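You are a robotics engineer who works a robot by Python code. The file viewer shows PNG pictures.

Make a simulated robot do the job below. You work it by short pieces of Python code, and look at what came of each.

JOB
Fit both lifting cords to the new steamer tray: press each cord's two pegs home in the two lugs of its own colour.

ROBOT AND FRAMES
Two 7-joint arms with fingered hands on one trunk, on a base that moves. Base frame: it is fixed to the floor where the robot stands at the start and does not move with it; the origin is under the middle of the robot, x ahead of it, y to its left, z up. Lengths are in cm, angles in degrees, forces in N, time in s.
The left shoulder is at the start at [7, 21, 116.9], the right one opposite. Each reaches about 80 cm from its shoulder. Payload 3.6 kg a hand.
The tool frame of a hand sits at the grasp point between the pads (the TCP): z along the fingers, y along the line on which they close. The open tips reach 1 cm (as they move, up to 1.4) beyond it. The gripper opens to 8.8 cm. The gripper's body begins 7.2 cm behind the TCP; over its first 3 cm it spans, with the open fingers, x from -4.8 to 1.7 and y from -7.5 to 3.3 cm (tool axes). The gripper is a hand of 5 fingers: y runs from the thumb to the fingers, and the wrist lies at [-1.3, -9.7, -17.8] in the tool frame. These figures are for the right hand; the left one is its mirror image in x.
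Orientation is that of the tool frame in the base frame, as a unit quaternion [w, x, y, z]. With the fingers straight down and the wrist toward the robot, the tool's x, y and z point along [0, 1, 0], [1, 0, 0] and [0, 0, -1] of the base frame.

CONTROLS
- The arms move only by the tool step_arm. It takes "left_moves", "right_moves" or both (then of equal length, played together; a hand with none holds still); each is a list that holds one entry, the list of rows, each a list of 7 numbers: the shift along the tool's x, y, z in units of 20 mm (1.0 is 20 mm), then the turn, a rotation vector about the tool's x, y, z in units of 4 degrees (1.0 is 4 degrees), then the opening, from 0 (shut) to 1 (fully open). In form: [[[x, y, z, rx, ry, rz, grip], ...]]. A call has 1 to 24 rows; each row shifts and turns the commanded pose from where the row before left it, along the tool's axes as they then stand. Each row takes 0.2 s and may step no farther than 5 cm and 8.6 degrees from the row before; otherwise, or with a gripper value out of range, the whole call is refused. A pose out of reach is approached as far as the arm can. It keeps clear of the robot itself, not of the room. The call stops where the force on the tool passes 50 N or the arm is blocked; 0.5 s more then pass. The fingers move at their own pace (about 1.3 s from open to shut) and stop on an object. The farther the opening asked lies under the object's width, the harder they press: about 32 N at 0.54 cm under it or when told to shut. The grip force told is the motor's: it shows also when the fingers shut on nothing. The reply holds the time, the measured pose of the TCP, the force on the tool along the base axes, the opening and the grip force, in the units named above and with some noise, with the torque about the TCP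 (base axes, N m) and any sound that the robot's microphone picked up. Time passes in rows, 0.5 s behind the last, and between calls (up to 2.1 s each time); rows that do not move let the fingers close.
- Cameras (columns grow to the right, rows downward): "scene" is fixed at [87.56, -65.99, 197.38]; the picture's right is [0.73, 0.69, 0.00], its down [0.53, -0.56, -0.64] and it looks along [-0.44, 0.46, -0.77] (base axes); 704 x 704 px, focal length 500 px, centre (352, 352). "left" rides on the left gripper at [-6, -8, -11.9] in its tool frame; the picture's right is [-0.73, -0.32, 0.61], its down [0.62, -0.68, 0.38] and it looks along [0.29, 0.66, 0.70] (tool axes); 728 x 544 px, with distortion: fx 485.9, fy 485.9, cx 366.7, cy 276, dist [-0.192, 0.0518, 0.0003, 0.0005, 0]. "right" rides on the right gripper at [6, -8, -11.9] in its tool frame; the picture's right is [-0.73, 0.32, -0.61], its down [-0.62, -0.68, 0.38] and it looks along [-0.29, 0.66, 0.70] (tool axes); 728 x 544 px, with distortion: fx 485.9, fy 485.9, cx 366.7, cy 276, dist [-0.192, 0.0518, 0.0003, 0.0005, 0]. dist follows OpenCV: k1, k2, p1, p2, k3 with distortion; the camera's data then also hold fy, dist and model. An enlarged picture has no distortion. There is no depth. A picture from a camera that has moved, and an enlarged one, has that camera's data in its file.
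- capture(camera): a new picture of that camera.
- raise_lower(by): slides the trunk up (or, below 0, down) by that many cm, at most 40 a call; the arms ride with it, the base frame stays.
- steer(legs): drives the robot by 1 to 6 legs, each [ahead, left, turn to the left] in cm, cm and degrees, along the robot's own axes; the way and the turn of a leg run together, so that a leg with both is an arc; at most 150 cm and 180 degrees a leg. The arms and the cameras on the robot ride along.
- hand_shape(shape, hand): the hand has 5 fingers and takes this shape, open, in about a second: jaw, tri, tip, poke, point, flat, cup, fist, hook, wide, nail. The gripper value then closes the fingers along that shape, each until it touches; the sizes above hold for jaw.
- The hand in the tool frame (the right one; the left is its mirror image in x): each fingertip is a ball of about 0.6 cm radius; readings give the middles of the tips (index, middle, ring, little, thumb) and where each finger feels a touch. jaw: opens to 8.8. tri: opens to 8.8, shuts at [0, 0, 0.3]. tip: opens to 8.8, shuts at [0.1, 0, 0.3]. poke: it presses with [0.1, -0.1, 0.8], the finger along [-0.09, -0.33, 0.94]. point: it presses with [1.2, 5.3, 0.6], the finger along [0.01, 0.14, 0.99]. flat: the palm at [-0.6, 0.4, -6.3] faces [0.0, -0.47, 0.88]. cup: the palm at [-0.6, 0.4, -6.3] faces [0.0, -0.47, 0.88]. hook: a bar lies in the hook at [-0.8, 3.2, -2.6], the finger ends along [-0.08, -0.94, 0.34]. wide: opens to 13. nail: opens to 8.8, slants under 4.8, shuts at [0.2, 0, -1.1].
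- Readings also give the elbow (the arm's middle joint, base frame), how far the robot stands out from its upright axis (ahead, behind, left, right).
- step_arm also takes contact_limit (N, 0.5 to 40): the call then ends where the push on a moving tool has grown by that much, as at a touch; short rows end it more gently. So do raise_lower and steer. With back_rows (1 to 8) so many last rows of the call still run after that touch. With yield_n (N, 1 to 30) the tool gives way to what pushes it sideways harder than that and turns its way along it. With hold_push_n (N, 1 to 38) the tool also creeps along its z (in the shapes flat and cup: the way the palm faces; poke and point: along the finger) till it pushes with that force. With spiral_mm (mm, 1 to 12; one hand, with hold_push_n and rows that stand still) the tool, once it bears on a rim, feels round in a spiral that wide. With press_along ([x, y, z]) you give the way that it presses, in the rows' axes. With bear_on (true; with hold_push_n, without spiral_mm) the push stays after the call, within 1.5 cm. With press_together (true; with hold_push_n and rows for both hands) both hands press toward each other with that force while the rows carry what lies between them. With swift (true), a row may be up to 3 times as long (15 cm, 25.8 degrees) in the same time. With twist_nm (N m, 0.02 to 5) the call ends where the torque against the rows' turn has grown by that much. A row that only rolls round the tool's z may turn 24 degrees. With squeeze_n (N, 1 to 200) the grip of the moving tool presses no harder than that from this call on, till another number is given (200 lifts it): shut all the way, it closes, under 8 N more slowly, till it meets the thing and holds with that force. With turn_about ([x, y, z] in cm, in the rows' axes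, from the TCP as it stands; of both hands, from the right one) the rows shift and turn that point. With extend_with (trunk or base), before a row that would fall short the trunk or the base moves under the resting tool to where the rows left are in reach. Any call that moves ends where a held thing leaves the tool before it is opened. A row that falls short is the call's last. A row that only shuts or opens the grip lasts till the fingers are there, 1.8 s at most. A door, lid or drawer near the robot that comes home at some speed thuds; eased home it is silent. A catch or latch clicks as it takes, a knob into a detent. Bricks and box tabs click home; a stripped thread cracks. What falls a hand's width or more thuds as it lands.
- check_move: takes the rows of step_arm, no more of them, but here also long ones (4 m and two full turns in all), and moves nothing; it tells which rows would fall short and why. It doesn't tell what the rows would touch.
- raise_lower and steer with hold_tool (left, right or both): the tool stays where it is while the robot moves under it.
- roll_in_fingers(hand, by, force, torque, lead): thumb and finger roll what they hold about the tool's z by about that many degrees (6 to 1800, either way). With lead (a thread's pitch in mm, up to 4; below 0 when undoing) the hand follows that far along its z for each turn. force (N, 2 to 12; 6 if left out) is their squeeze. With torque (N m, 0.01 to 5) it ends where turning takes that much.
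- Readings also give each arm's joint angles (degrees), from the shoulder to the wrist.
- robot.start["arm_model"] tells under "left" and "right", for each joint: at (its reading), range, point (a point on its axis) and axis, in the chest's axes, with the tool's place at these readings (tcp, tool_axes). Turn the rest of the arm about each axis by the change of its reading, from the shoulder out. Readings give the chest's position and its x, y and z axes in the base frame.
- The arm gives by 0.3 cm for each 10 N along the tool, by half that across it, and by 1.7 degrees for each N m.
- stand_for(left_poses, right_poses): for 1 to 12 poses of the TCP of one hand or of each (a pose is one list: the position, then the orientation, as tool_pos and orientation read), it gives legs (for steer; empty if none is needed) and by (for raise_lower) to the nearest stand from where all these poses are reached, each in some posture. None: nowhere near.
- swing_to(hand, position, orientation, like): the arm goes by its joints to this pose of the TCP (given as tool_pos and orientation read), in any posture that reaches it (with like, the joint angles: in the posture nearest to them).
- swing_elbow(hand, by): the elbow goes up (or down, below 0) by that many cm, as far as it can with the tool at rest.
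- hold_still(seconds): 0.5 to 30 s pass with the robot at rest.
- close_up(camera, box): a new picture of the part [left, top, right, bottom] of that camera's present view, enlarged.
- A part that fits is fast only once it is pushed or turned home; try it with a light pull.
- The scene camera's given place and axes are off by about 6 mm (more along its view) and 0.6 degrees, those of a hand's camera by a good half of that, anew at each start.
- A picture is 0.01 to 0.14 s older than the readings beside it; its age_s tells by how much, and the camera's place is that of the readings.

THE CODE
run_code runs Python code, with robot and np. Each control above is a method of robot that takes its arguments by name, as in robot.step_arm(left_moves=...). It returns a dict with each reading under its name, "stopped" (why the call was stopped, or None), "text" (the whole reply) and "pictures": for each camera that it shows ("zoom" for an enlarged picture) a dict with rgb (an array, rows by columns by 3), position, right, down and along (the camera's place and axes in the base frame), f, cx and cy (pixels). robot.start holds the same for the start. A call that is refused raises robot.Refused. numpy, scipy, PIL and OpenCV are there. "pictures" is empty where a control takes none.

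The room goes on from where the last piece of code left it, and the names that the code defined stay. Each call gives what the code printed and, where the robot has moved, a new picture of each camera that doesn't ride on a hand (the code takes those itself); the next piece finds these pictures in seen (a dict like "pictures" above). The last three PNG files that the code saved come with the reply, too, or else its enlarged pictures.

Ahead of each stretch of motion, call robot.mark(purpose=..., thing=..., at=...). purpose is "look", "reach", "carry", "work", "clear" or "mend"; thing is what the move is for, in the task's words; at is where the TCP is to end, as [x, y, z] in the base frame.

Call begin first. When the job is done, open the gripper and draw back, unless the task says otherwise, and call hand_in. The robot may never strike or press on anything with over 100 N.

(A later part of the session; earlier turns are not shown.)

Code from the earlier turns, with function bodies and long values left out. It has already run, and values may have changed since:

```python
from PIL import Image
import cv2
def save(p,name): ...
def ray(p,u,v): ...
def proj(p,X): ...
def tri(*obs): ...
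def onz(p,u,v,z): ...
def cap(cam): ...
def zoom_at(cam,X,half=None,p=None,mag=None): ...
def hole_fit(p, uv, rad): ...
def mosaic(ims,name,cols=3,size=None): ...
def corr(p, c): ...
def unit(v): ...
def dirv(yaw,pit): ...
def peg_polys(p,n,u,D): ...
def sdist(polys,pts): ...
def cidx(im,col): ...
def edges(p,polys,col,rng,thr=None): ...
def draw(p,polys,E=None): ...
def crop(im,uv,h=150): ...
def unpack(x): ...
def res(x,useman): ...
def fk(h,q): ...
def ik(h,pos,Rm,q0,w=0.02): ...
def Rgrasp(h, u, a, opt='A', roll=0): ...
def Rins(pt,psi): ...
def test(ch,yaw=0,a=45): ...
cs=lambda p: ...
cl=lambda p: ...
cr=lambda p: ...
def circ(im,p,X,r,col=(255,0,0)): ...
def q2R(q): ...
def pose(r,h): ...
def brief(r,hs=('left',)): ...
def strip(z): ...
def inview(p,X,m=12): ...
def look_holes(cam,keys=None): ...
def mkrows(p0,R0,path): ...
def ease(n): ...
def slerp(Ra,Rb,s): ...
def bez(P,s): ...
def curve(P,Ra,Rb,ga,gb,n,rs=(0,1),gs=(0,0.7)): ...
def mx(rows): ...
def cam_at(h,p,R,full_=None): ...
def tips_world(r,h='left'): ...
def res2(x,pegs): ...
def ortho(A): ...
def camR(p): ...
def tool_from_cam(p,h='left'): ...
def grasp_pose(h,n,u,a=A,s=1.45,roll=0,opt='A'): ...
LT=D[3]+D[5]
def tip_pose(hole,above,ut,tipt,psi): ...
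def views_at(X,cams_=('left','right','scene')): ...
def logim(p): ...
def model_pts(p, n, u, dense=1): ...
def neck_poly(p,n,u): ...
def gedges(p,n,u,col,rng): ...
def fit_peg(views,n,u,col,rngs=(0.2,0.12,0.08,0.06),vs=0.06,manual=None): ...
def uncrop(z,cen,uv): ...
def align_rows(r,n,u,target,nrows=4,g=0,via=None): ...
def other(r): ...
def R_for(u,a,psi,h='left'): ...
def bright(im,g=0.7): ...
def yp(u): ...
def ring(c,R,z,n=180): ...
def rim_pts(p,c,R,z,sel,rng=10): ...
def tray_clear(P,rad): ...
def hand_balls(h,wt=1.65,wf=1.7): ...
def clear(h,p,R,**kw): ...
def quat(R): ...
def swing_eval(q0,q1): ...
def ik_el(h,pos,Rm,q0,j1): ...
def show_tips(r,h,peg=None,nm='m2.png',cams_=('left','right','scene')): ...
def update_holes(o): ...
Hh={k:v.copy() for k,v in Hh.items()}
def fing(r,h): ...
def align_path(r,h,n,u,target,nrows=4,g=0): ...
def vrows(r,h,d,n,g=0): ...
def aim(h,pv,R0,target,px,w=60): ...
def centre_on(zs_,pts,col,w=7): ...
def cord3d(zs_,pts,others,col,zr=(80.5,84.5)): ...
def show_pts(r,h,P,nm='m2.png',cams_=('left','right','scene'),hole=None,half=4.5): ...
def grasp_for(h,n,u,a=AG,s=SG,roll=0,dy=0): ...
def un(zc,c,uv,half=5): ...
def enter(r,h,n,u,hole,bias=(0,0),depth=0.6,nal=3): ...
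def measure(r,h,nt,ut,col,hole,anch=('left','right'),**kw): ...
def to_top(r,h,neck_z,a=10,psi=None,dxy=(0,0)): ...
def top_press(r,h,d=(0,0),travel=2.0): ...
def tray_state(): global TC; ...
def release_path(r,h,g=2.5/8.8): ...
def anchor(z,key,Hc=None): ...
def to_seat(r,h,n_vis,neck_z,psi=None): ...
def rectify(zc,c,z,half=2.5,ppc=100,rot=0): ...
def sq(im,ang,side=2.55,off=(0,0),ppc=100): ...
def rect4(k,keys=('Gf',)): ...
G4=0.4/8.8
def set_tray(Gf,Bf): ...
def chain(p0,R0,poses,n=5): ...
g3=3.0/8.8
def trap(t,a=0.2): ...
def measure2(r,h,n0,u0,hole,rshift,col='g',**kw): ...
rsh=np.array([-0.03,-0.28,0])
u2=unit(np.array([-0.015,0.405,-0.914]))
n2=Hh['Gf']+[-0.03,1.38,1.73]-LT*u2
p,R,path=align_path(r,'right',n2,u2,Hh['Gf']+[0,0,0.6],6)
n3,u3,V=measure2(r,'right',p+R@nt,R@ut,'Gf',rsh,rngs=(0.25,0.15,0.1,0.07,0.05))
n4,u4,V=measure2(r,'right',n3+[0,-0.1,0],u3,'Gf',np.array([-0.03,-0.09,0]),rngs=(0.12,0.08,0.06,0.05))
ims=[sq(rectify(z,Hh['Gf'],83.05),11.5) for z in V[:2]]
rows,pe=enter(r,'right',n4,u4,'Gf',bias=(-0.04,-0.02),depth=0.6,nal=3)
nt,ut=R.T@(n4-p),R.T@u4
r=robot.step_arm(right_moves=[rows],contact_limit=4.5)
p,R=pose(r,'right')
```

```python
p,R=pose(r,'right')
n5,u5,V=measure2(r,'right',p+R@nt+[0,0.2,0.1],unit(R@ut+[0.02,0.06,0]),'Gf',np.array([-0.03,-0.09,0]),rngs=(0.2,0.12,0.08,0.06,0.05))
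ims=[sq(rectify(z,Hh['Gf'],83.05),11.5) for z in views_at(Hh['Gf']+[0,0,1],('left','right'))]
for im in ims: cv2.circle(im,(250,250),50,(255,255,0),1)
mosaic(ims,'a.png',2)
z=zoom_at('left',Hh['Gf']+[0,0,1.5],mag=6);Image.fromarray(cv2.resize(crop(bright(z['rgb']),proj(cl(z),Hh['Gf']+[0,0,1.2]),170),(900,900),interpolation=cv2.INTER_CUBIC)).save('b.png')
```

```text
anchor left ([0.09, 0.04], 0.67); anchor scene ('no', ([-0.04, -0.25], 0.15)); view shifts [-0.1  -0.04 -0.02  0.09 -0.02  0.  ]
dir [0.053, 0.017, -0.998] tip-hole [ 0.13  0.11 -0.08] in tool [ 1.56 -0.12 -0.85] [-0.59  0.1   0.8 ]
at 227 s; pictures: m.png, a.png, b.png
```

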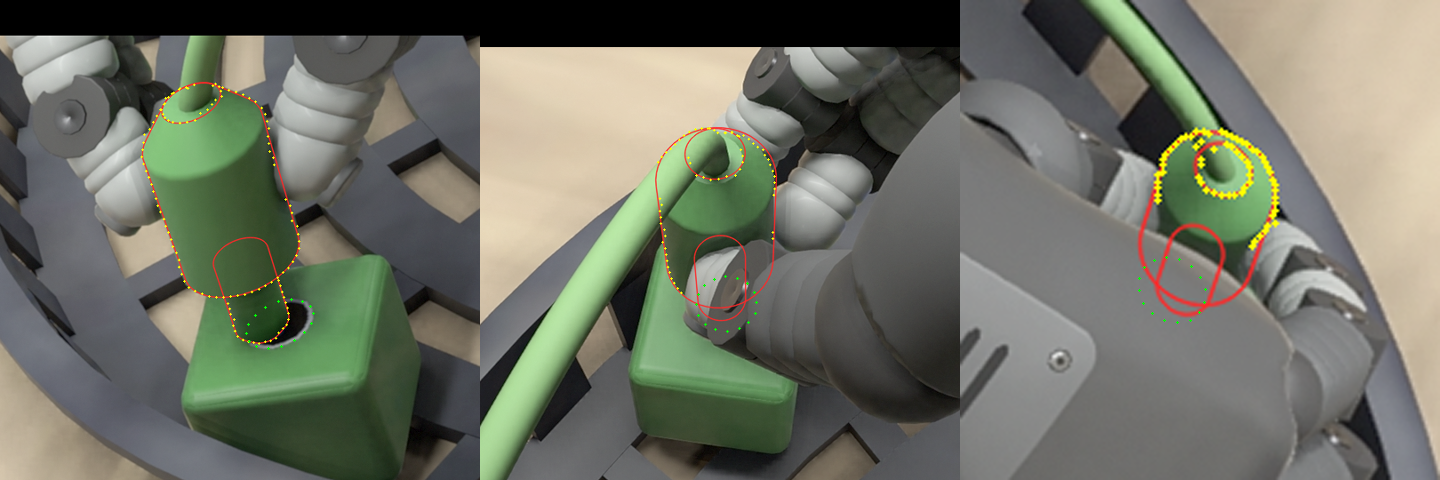

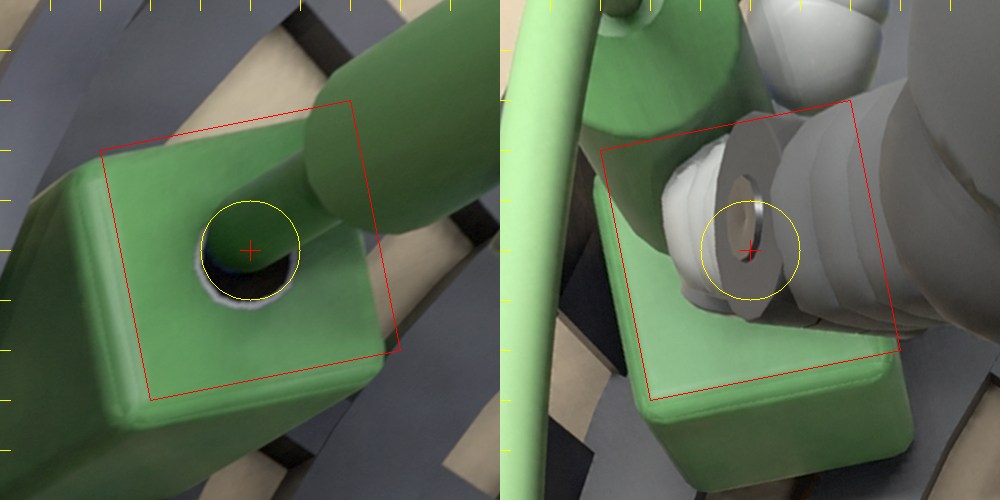

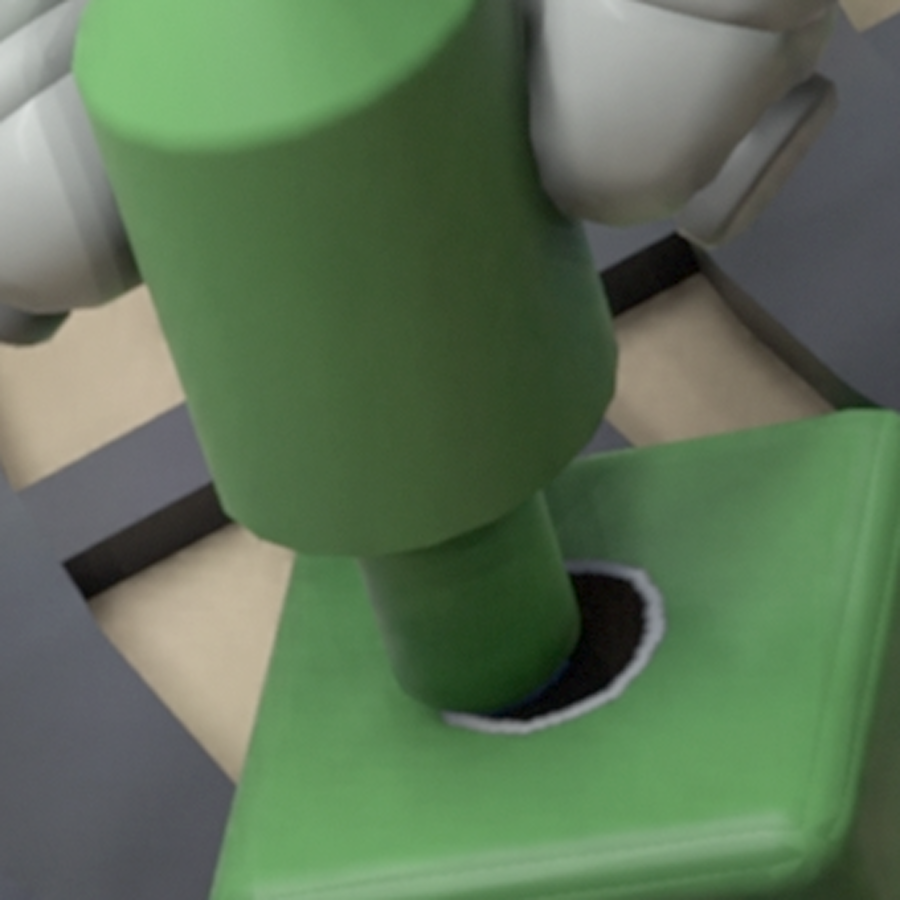

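```python
u5=unit(np.array([0.045,0.02,-1]));n5=Hh['Gf']+[0.22,0.12,-0.03]-LT*u5
p,R,path=align_path(r,'right',n5,u5,Hh['Gf']+[-0.01,-0.02,0.04],3)
pe,Re,_=path[-1];path[0]=(path[0][0]+[0,0,0.05],path[0][1],0)
path+=[(pe-[0,0,0.17*(i+1)],Re,0) for i in range(5)]
rows=mkrows(p,R,path);nt,ut=R.T@(n5-p),R.T@u5
robot.mark(purpose='work',thing='green cord, second peg',at=[float(a) for a in path[-1][0]])
r=robot.step_arm(right_moves=[rows],contact_limit=4.5);brief(r,('right',));fing(r,'right');other(r)
p,R=pose(r,'right')
show_pts(r,'right',[p+R@nt,p+R@(nt+3*ut)],hole='Gf')
z=zoom_at('left',Hh['Gf']+[0,0,1.5],mag=6);Image.fromarray(cv2.resize(crop(bright(z['rgb']),proj(cl(z),Hh['Gf']+[0,0,1.2]),170),(900,900),interpolation=cv2.INTER_CUBIC)).save('b.png')
```

```text
t 230.1 stopped stopped in row 8 (right hand): the force on the tool changed by as much as was asked; the commanded pose now lies on the row's line, as far along as the tool got
right [77.15, -16.39, 85.52] [-0.247, 0.682, 0.661, 0.192] F [-1.8, 0.0, 0.9] T [0.01, 0.03, 0.02] w 0.94 ff 11.5 q [63.4, 17.7, -79.6, 75.0, 47.8, -41.3, 78.8] elbow [50.35, -50.57, 103.92]
tips [[0.78, 1.22, 0.35], [-0.81, 0.69, 0.24], [0.02, -0.98, 0.17]] touch [[0.77, 0.93, 0.33], None, None, None, [0.12, -0.61, 0.22]]
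['clock: 230.1', "stopped in row 8 (right hand): the force on the tool changed by as much as was asked; the commanded pose now lies on the row's line, as far along as the tool got"]
at 230 s; pictures: scene, m2.png, b.png
```

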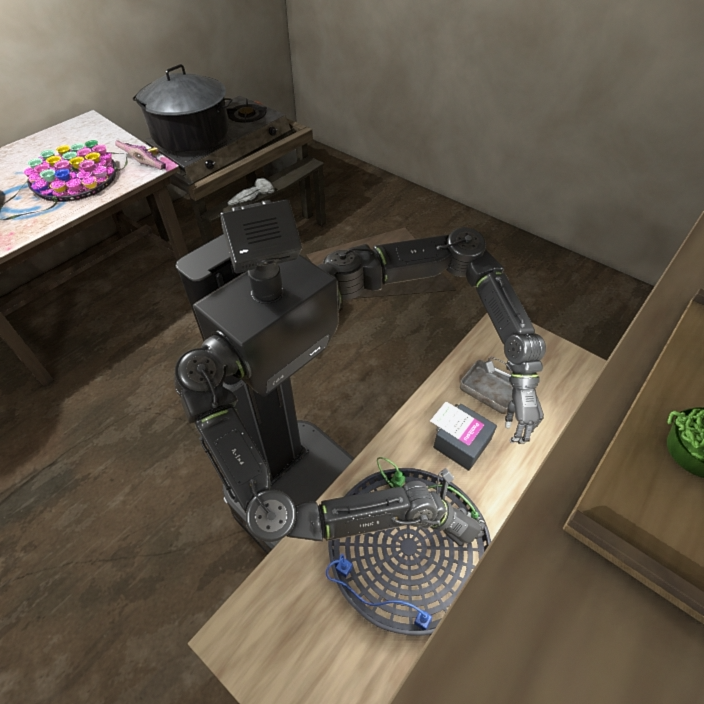

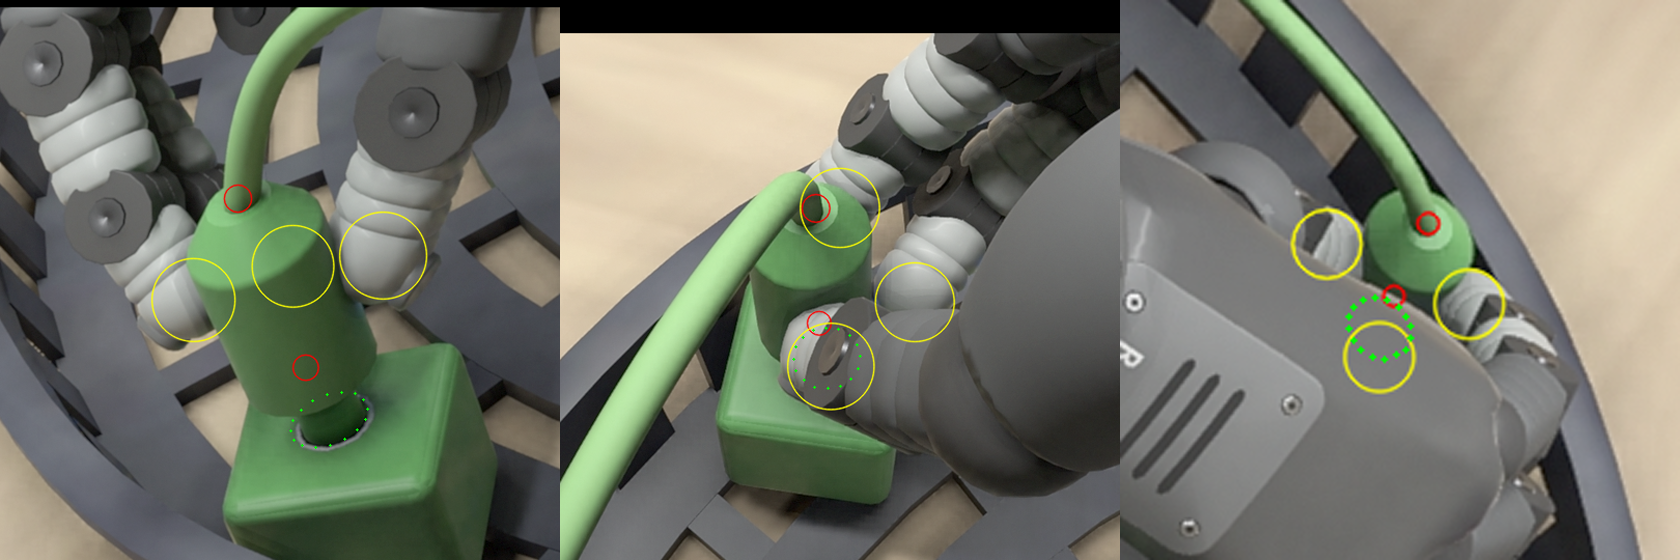

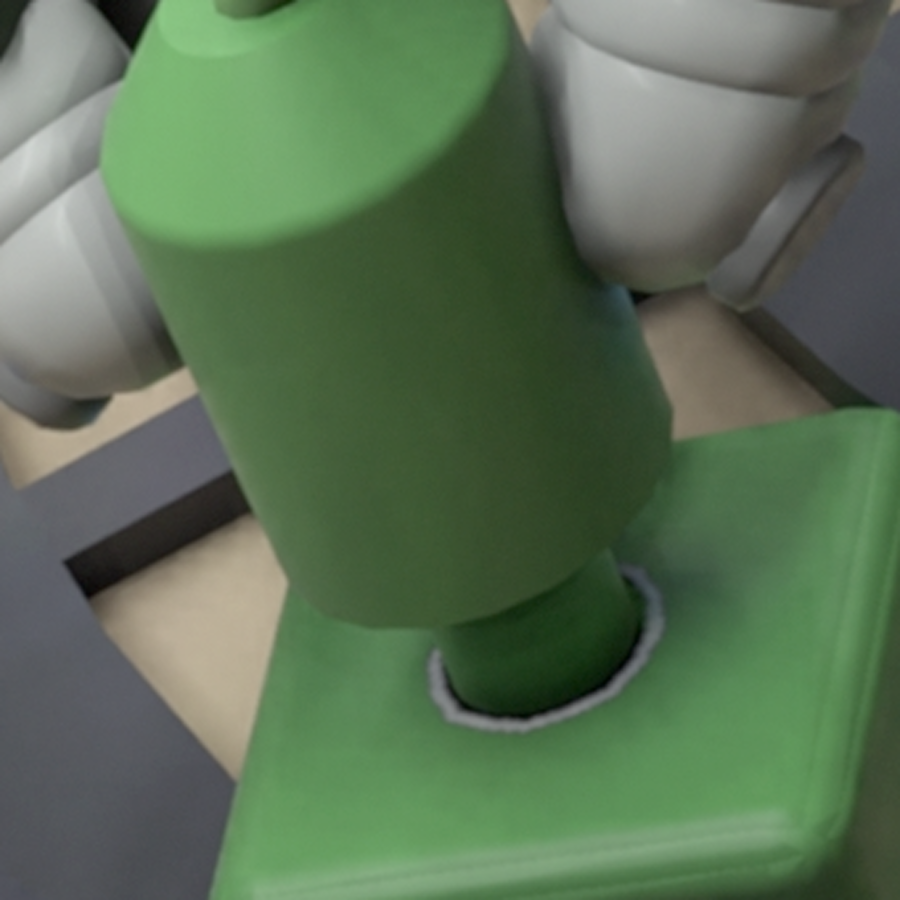

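```python
p,R=pose(r,'right')
n6,u6,V=measure2(r,'right',Hh['Gf']+[0.2,0.15,4.1],unit(np.array([-0.05,-0.04,-1])),'Gf',np.array([-0.03,-0.09,0]),rngs=(0.2,0.12,0.08,0.06,0.05))
print(n6-Hh['Gf'])
```

```text
anchor left ([0.09, 0.04], 0.87); anchor scene ('no', ([-0.05, -0.12], 0.15)); view shifts [-0.03  0.01 -0.02 -0.03 -0.07  0.03]
dir [-0.008, -0.021, -1.0] tip-hole [-0.06  0.05 -0.43] in tool [ 1.64  0.04 -0.91] [-0.61  0.08  0.79]
[-0.03  0.14  4.16]
at 230 s; pictures: m.png
```

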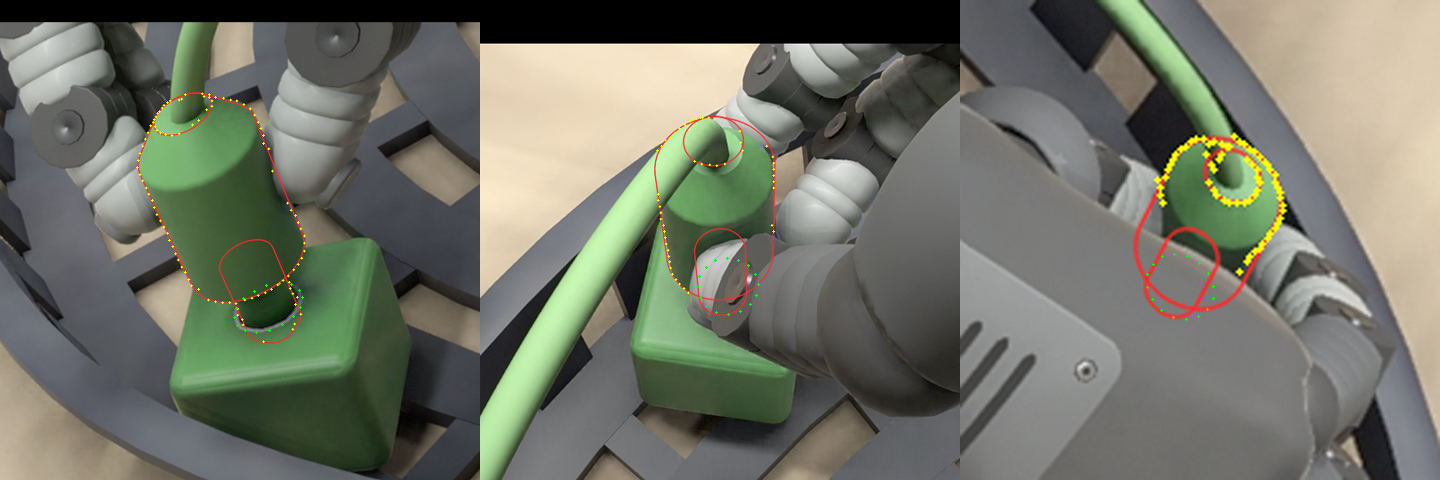

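```python
p,R=pose(r,'right')
robot.mark(purpose='work',thing='green cord, second peg',at=[float(a) for a in p+[-0.08,-0.05,-0.9]])
rows=vrows(r,'right',[-0.08,-0.05,-0.3],2)+vrows(r,'right',[0,0,-0.7],4)
r=robot.step_arm(right_moves=[rows],contact_limit=8,squeeze_n=14);brief(r,('right',));fing(r,'right');other(r)
n7,u7,V=measure2(r,'right',Hh['Gf']+[0,0.05,3.6],np.array([0,0,-1.]),'Gf',np.array([-0.03,-0.09,0]),rngs=(0.25,0.15,0.1,0.06))
print(n7-Hh['Gf'])
z=zoom_at('left',Hh['Gf']+[0,0,1.5],mag=6);Image.fromarray(cv2.resize(crop(bright(z['rgb']),proj(cl(z),Hh['Gf']+[0,0,1.2]),170),(900,900),interpolation=cv2.INTER_CUBIC)).save('b.png')
```

```text
t 232.4 stopped stopped in row 6 (right hand): the force on the tool changed by as much as was asked; the commanded pose now lies on the row's line, as far along as the tool got
right [77.11, -16.47, 85.01] [-0.249, 0.681, 0.661, 0.194] F [0.8, 0.7, 1.9] T [0.0, 0.0, 0.01] w 0.71 ff 13.5 q [62.6, 17.8, -79.5, 74.8, 47.3, -40.5, 78.6] elbow [49.8, -50.56, 103.41]
tips [[0.78, 1.22, 0.35], [-0.79, 0.18, -0.12], [0.01, -0.82, 0.19]] touch [[0.82, 0.83, 0.39], None, None, None, [0.24, -0.53, 0.33]]
['clock: 232.4', "stopped in row 6 (right hand): the force on the tool changed by as much as was asked; the commanded pose now lies on the row's line, as far along as the tool got"]
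anchor left ('no', ([0.07, 0.05], 0.42)); anchor scene ('no', ([-0.27, 0.21], 0.17)); view shifts [-0.02 -0.01  0.01  0.02  0.   -0.01]
dir [-0.011, 0.031, -0.999] tip-hole [-0.13  0.1  -1.08] in tool [ 1.48  0.04 -0.86] [-0.57  0.07  0.82]
[-0.08 -0.04  3.51]
at 232 s; pictures: scene, m.png, b.png
```

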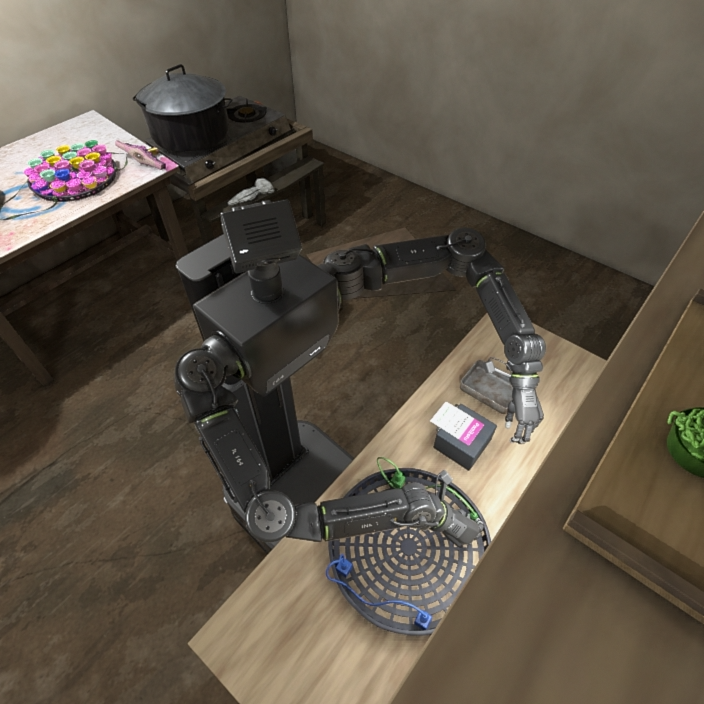

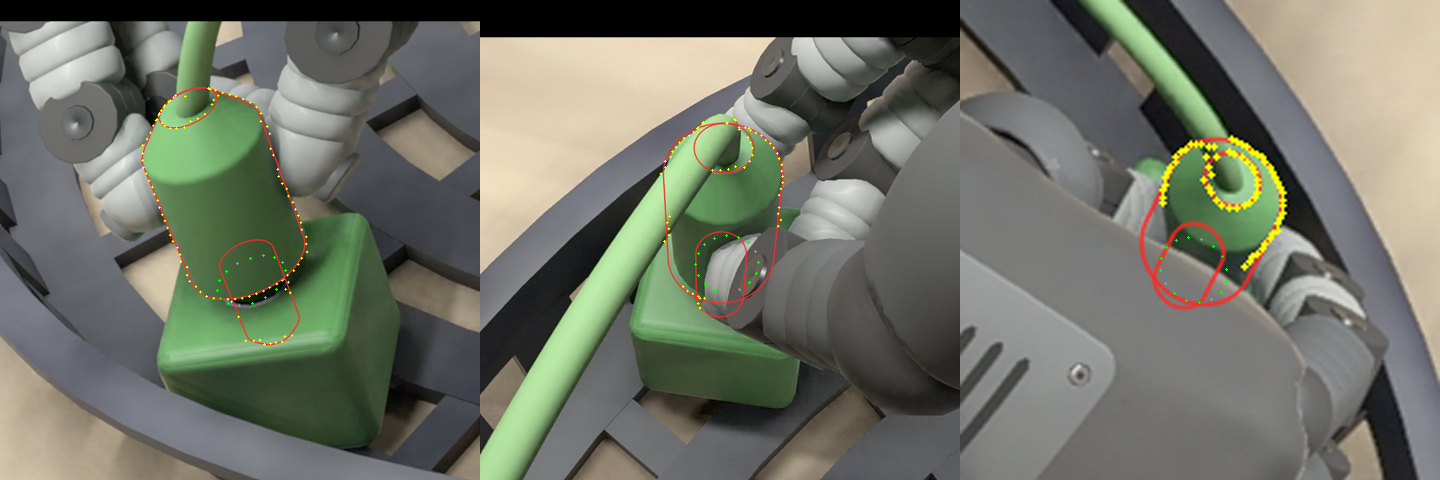

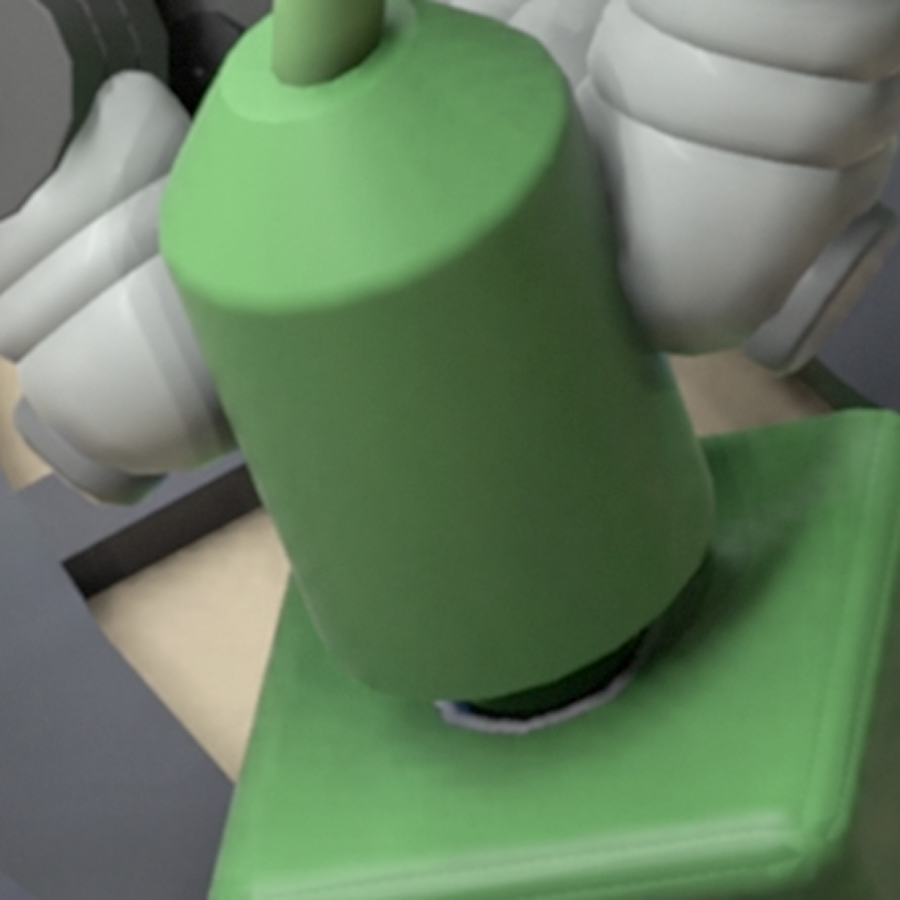

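```python
p,R=pose(r,'right');neck=np.array([77.3,-15.74,86.57]);g6=2.6/8.8
Rn,_=R_for(np.array([0,0,-1.]),2,30,'right');pn=neck-Rn@[0,0.08,0.9]
path=[(p,R,g6)]+[(bez([p,p+[0,0.1,1.6],pn],float(trap(t))),slerp(R,Rn,float(trap(t))),g6) for t in np.linspace(0,1,9)[1:]]
rows=mkrows(p,R,path);rows[0]=[0,0,0,0,0,0,g6]
def pegclear(h,p,R,w):
    out=9
    for k,B in hand_balls(h,wt=w,wf=w).items():
        P=p+B[:,:3]@R.T;rho=np.linalg.norm(P[:,:2]-neck[:2],axis=1)
        out=min(out,float((np.hypot(np.maximum(rho-0.8,0),np.maximum(P[:,2]-neck[2]+0.3,0))-B[:,3]).min()))
    return round(out,2)
print(mx(rows),[pegclear('right',q[0],q[1],1.9) for q in path]);t=robot.check_move(right_moves=[rows])['text'].split('\n')[0];print(t)
if t.startswith('every') and mx(rows)[1]<8.55:
    robot.mark(purpose='work',thing='green cord, second peg',at=[float(a) for a in pn])
    r=robot.step_arm(right_moves=[rows],squeeze_n=3);brief(r,('right',));fing(r,'right');other(r)
    show_pts(r,'right',[neck],hole='Gf')
    p,R=pose(r,'right')
    V=views_at(neck+[0,0,-1.5],('left','right'));n8,u8,ims=fit_peg(V,neck,np.array([0,0,-1.]),'g',rngs=(0.2,0.12,0.08,0.06));mosaic(ims,'m.png',2)
    print(n8,u8,'in tool',R.T@(n8-p))
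```

```text
(np.float64(0.44), np.float64(7.3)) [0.37, 0.35, 0.31, 0.29, 0.3, 0.42, 0.62, 0.8, 0.88]
every row is in reach
t 235.5 stopped None
right [77.27, -15.69, 87.39] [-0.018, 0.502, 0.865, 0.004] F [-0.3, 0.0, -0.2] T [0.0, -0.03, 0.0] w 2.48 ff 0.1 q [76.3, 9.0, -90.1, 68.4, 57.2, -51.6, 39.8] elbow [52.69, -45.81, 109.57]
tips [[0.68, 1.85, 0.35], [-0.77, 1.9, 0.31], [0.02, -2.01, 0.29]] touch None
['clock: 235.5']
view shifts [-0.07 -0.03 -0.07  0.04]
[ 77.13 -15.68  86.63] [ 0.01  0.03 -1.  ] in tool [ 0.05 -0.11  0.76]
at 236 s; pictures: scene, m2.png, m.png
```

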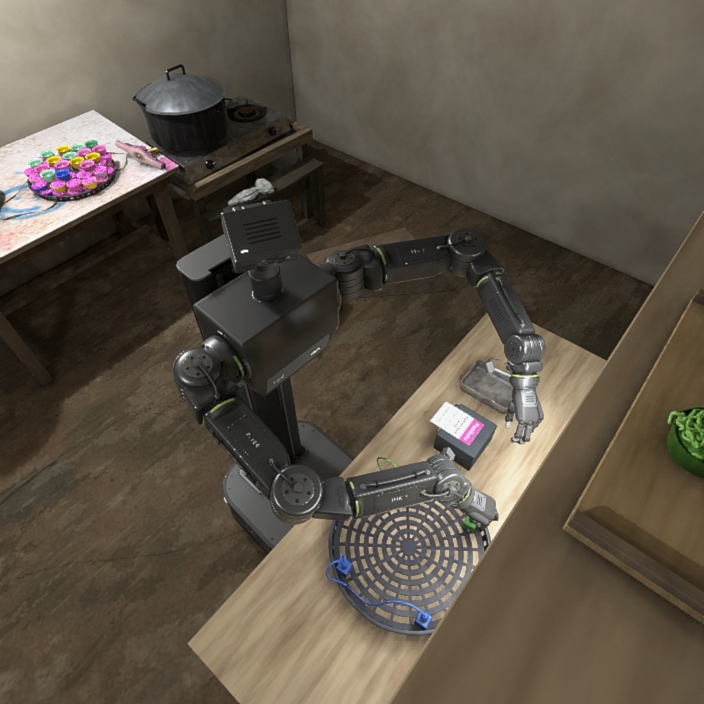

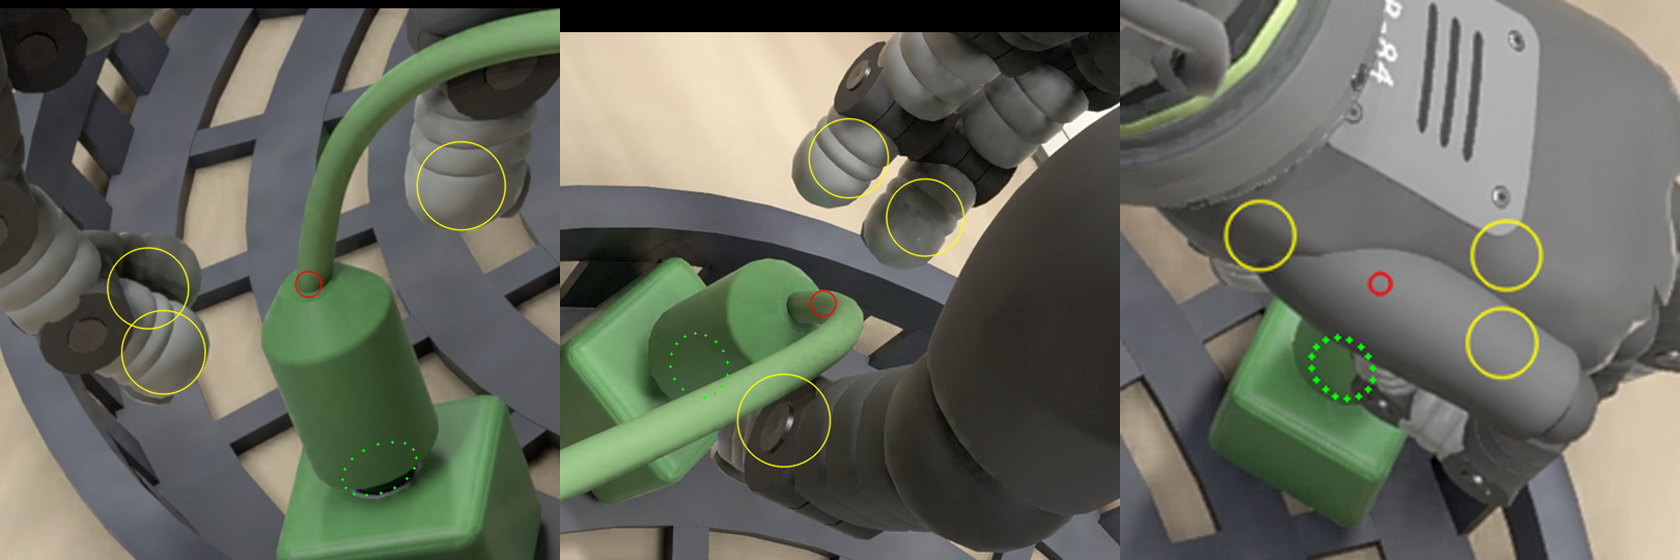

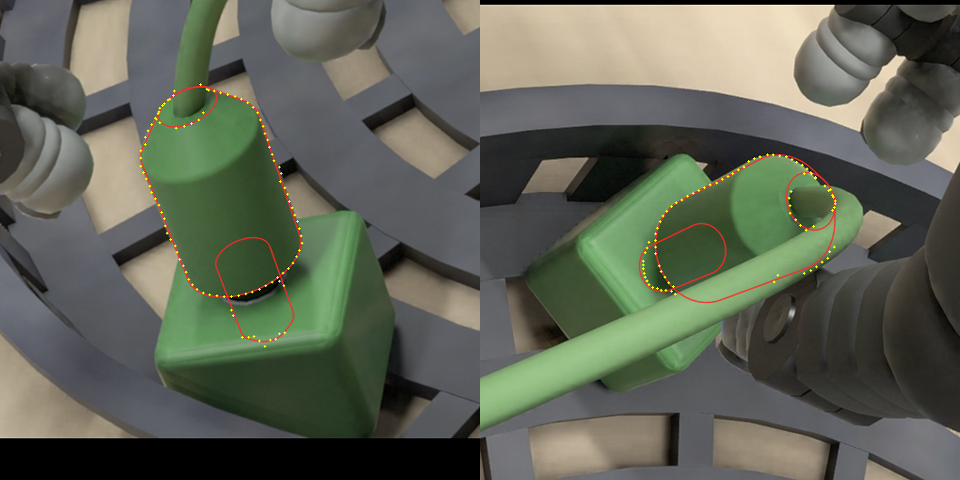

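```python
p,R=pose(r,'right')
rows=[[0.06/2,-0.18/2,0,0,0,0,1.9/8.8]]+[[0,0,0,0,0,0,w/8.8] for w in (1.5,1.05,0.72,0.4,0.4)]
robot.mark(purpose='work',thing='green cord, second peg',at=[float(a) for a in p+R@[0.06,-0.18,0]])
r=robot.step_arm(right_moves=[rows],squeeze_n=3);brief(r,('right',));fing(r,'right');other(r)
tp=np.array(r['right_fingertips'])
if tp[4,1]<-0.55 and min(tp[0,1],tp[1,1])>0.55 and np.linalg.norm(r['right_ft_force'])<2.5:
    r=robot.step_arm(right_moves=[vrows(r,'right',[0,0,-0.75],4,g=G4)],squeeze_n=40);brief(r,('right',));fing(r,'right');other(r)
show_pts(r,'right',[n8],hole='Gf')
```

```text
t 239.7 stopped None
right [77.05, -15.75, 87.45] [-0.018, 0.502, 0.865, 0.004] F [-0.6, 0.2, -0.5] T [-0.01, -0.01, -0.04] w 0.77 ff 3.0 q [77.5, 9.4, -91.8, 69.4, 58.1, -51.1, 41.0] elbow [52.59, -46.04, 109.85]
tips [[0.65, 0.7, 0.32], [-0.69, 0.88, 0.21], [0.03, -0.8, 0.05]] touch None
['clock: 239.7']
t 240.8 stopped None
right [76.97, -15.75, 87.16] [-0.015, 0.501, 0.865, 0.007] F [0.0, 0.0, 11.1] T [0.01, -0.08, 0.06] w 0.6 ff 5.5 q [77.1, 9.4, -91.8, 69.2, 57.4, -50.5, 41.1] elbow [52.76, -46.07, 109.89]
tips [[0.65, 0.7, 0.32], [-0.65, 0.71, 0.09], [0.08, -0.43, 0.18]] touch [[0.29, 0.78, 0.79], [-0.43, 0.4, 0.79], None, None, [0.14, -0.17, 0.64]]
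['clock: 240.8']
at 242 s; pictures: scene, m2.png
```

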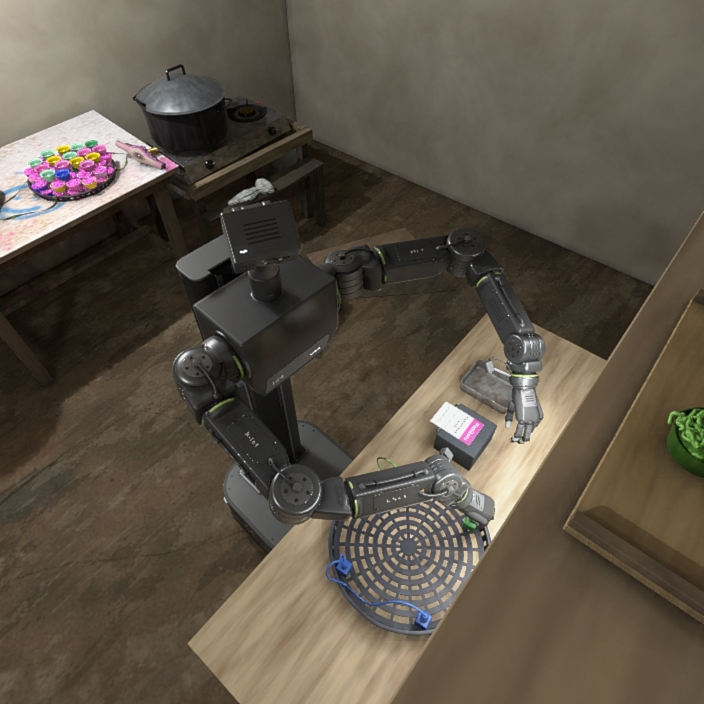

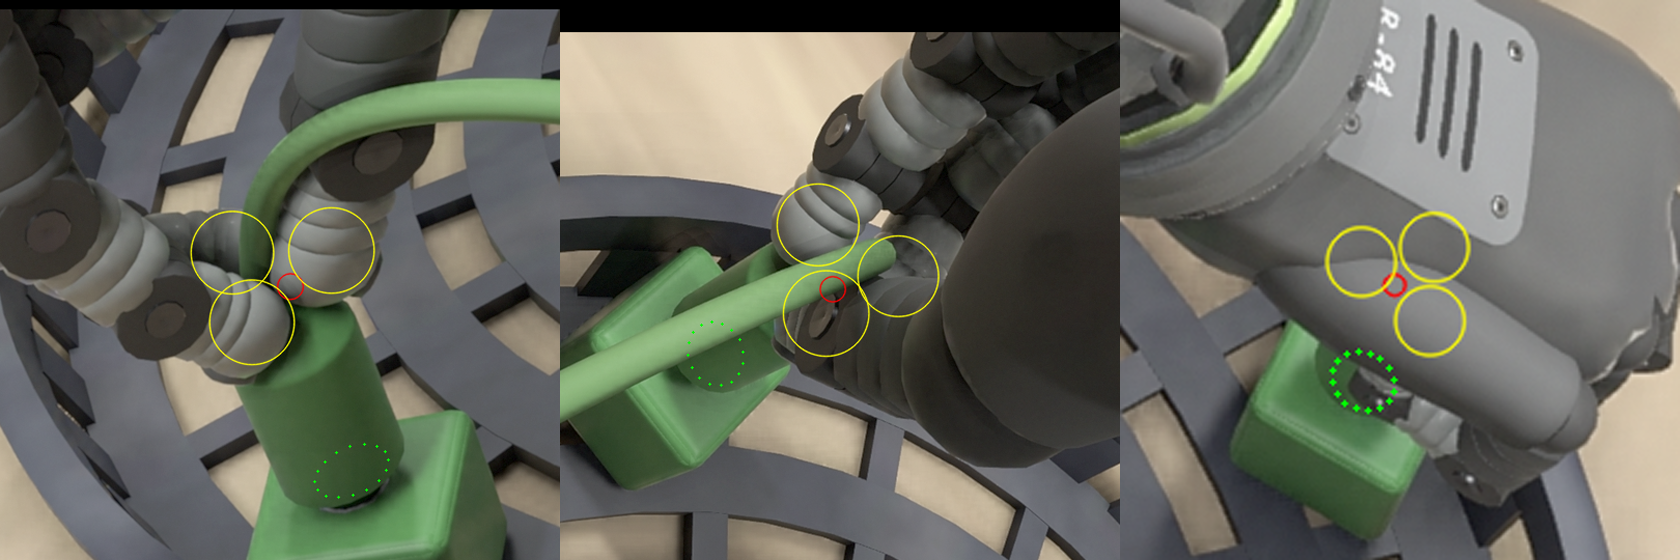

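```python
p,R=pose(r,'right')
robot.mark(purpose='work',thing='green cord, second peg',at=[float(a) for a in p-[0,0,0.9]])
r=robot.step_arm(right_moves=[vrows(r,'right',[0.04,0.02,-1.5],8,g=G4)],contact_limit=24,squeeze_n=18);brief(r,('right',));fing(r,'right');other(r)
show_pts(r,'right',[n8-[0,0,0.55]],hole='Gf')
z=zoom_at('left',Hh['Gf']+[0,0,1.5],mag=6);Image.fromarray(cv2.resize(crop(bright(z['rgb']),proj(cl(z),Hh['Gf']+[0,0,1.2]),200),(900,900),interpolation=cv2.INTER_CUBIC)).save('b.png')
```

```text
t 243.9 stopped None
right [77.08, -15.9, 86.26] [-0.014, 0.502, 0.865, 0.01] F [-0.9, -1.0, 22.7] T [0.05, -0.03, 0.03] w 0.6 ff 4.6 q [75.9, 8.8, -91.9, 67.5, 56.8, -49.2, 40.6] elbow [53.1, -45.75, 108.98]
tips [[0.71, 1.02, 0.28], [-0.75, 0.24, 0.03], [0.09, -0.45, 0.12]] touch [[0.47, 0.82, 0.68], [-0.41, 0.24, 0.46], None, None, [0.09, -0.22, 0.43]]
['clock: 243.9', 'heard: snap']
at 244 s; pictures: scene, m2.png, b.png
```

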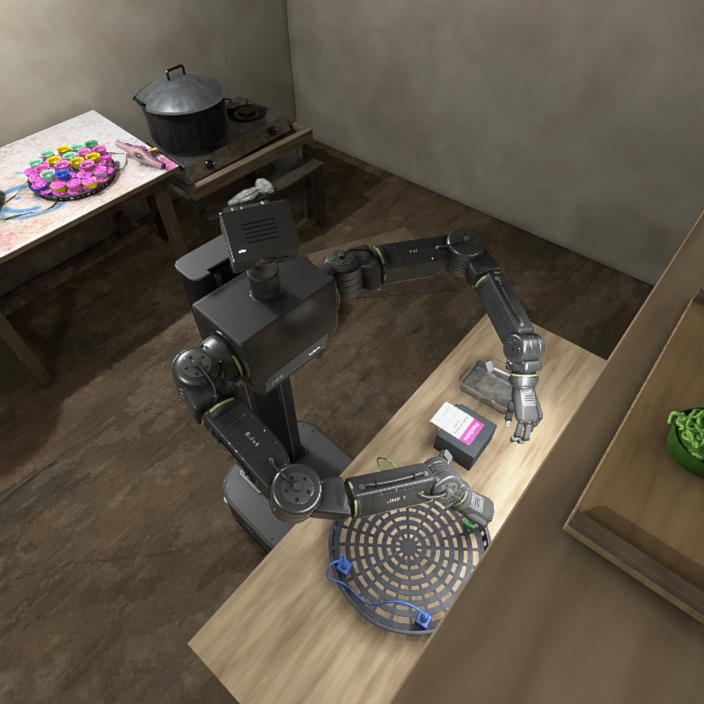

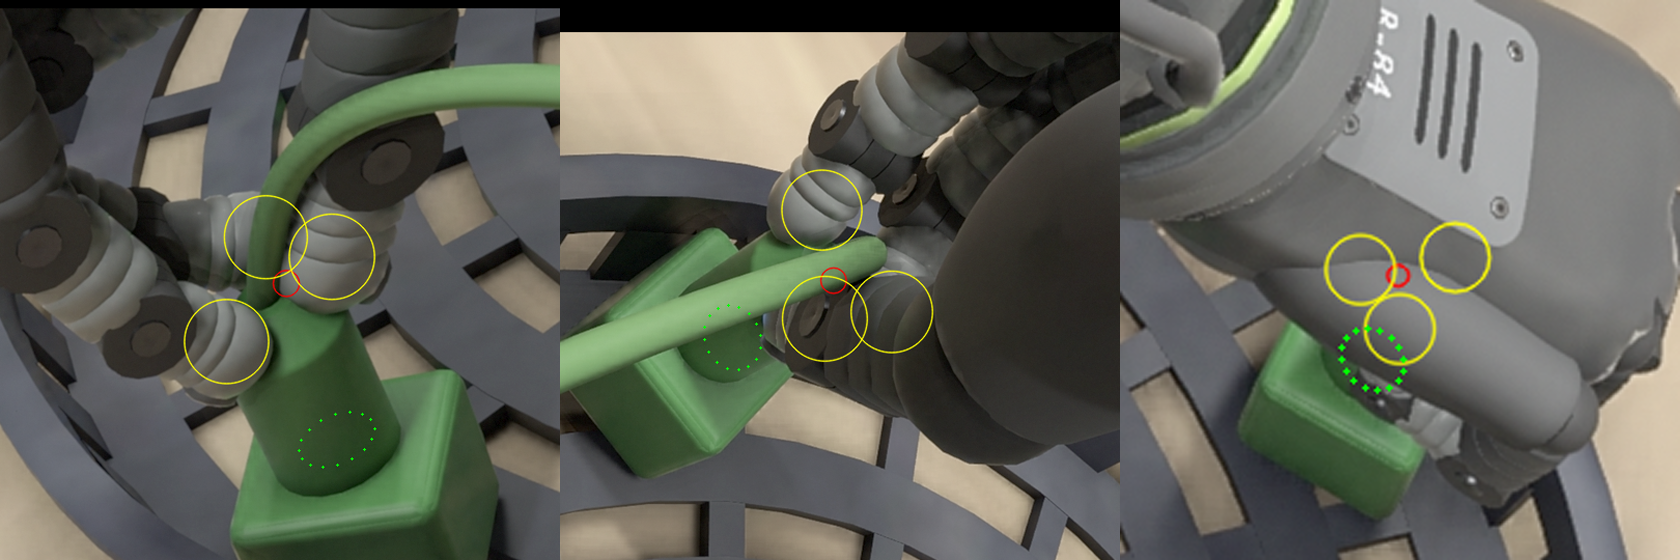

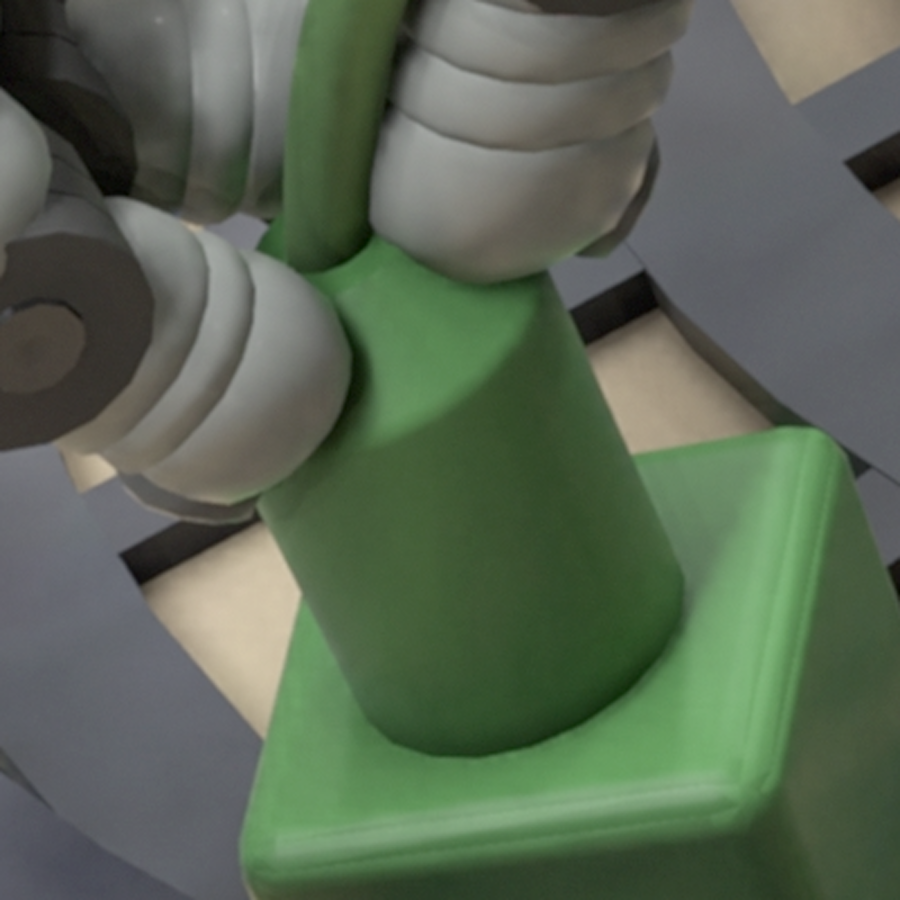

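```python
p,R=pose(r,'right');pl,Rl=pose(r,'left');pc=p-[0,0,0.7]
p3=p+[0,0,1.5]
rp=[(p-[0,0,0.25],R,0.9/8.8),(p+[0,0,0.5],R,2.0/8.8),(p3,R,3.2/8.8)]
pe=np.array([59,-47,102.]);Re=slerp(R,q2R([-0.326,0.415,0.844,0.097]),0.6)
rp+=curve([p3,p3+[1.5,-3,7],np.array([72,-33,102.]),pe],R,Re,3.2/8.8,1.0,15,rs=(0.25,1),gs=(0.35,0.9))
ple=np.array([60,3,103.])
lp=[(pl,Rl,g3)]*5+curve([pl,pl+[-3,0,6],ple],Rl,Rl,g3,1.0,13,gs=(0.2,0.9))
rr=mkrows(pc,R,rp);ll=mkrows(pl,Rl,lp)
for rows_ in (rr,ll):
    for q in rows_: q[6]=float(min(1.0,max(0.0,q[6])))
t=robot.check_move(left_moves=[ll],right_moves=[rr])['text'].split('\n')[0];print(mx(rr),mx(ll),t)
if t.startswith('every') and mx(rr)[0]<5:
    robot.mark(purpose='clear',thing='green cord, second peg',at=[float(a) for a in pe])
    r=robot.step_arm(left_moves=[ll],right_moves=[rr]);brief(r,('right','left'));other(r)
    save(zoom_at('scene',np.array([69,-29,82.]),mag=3.0),'a.png')
    mosaic([bright(cap('left')[0]['rgb']),bright(cap('right')[0]['rgb'])],'b.png',2)
```

```text
(np.float64(4.01), np.float64(2.73)) (np.float64(1.58), np.float64(0.0)) every row is in reach
t 248.6 stopped None
right [59.07, -46.82, 101.85] [-0.205, 0.456, 0.864, 0.06] F [-0.7, -0.3, 0.8] T [-0.01, -0.02, 0.0] w 8.35 ff 0.2 q [75.3, 78.3, -71.1, 115.2, 110.1, -61.8, 5.9] elbow [32.0, -73.45, 116.0]
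left [60.12, 2.83, 103.02] [0.086, 0.892, 0.443, -0.029] F [0.5, 0.0, -0.2] T [0.0, 0.01, 0.01] w 8.17 ff 0.1 q [104.0, 85.6, -100.7, 124.1, 99.1, -47.5, 1.2] elbow [27.76, 28.6, 118.04]
['clock: 248.6']
at 250 s; pictures: scene, a.png, b.png
```

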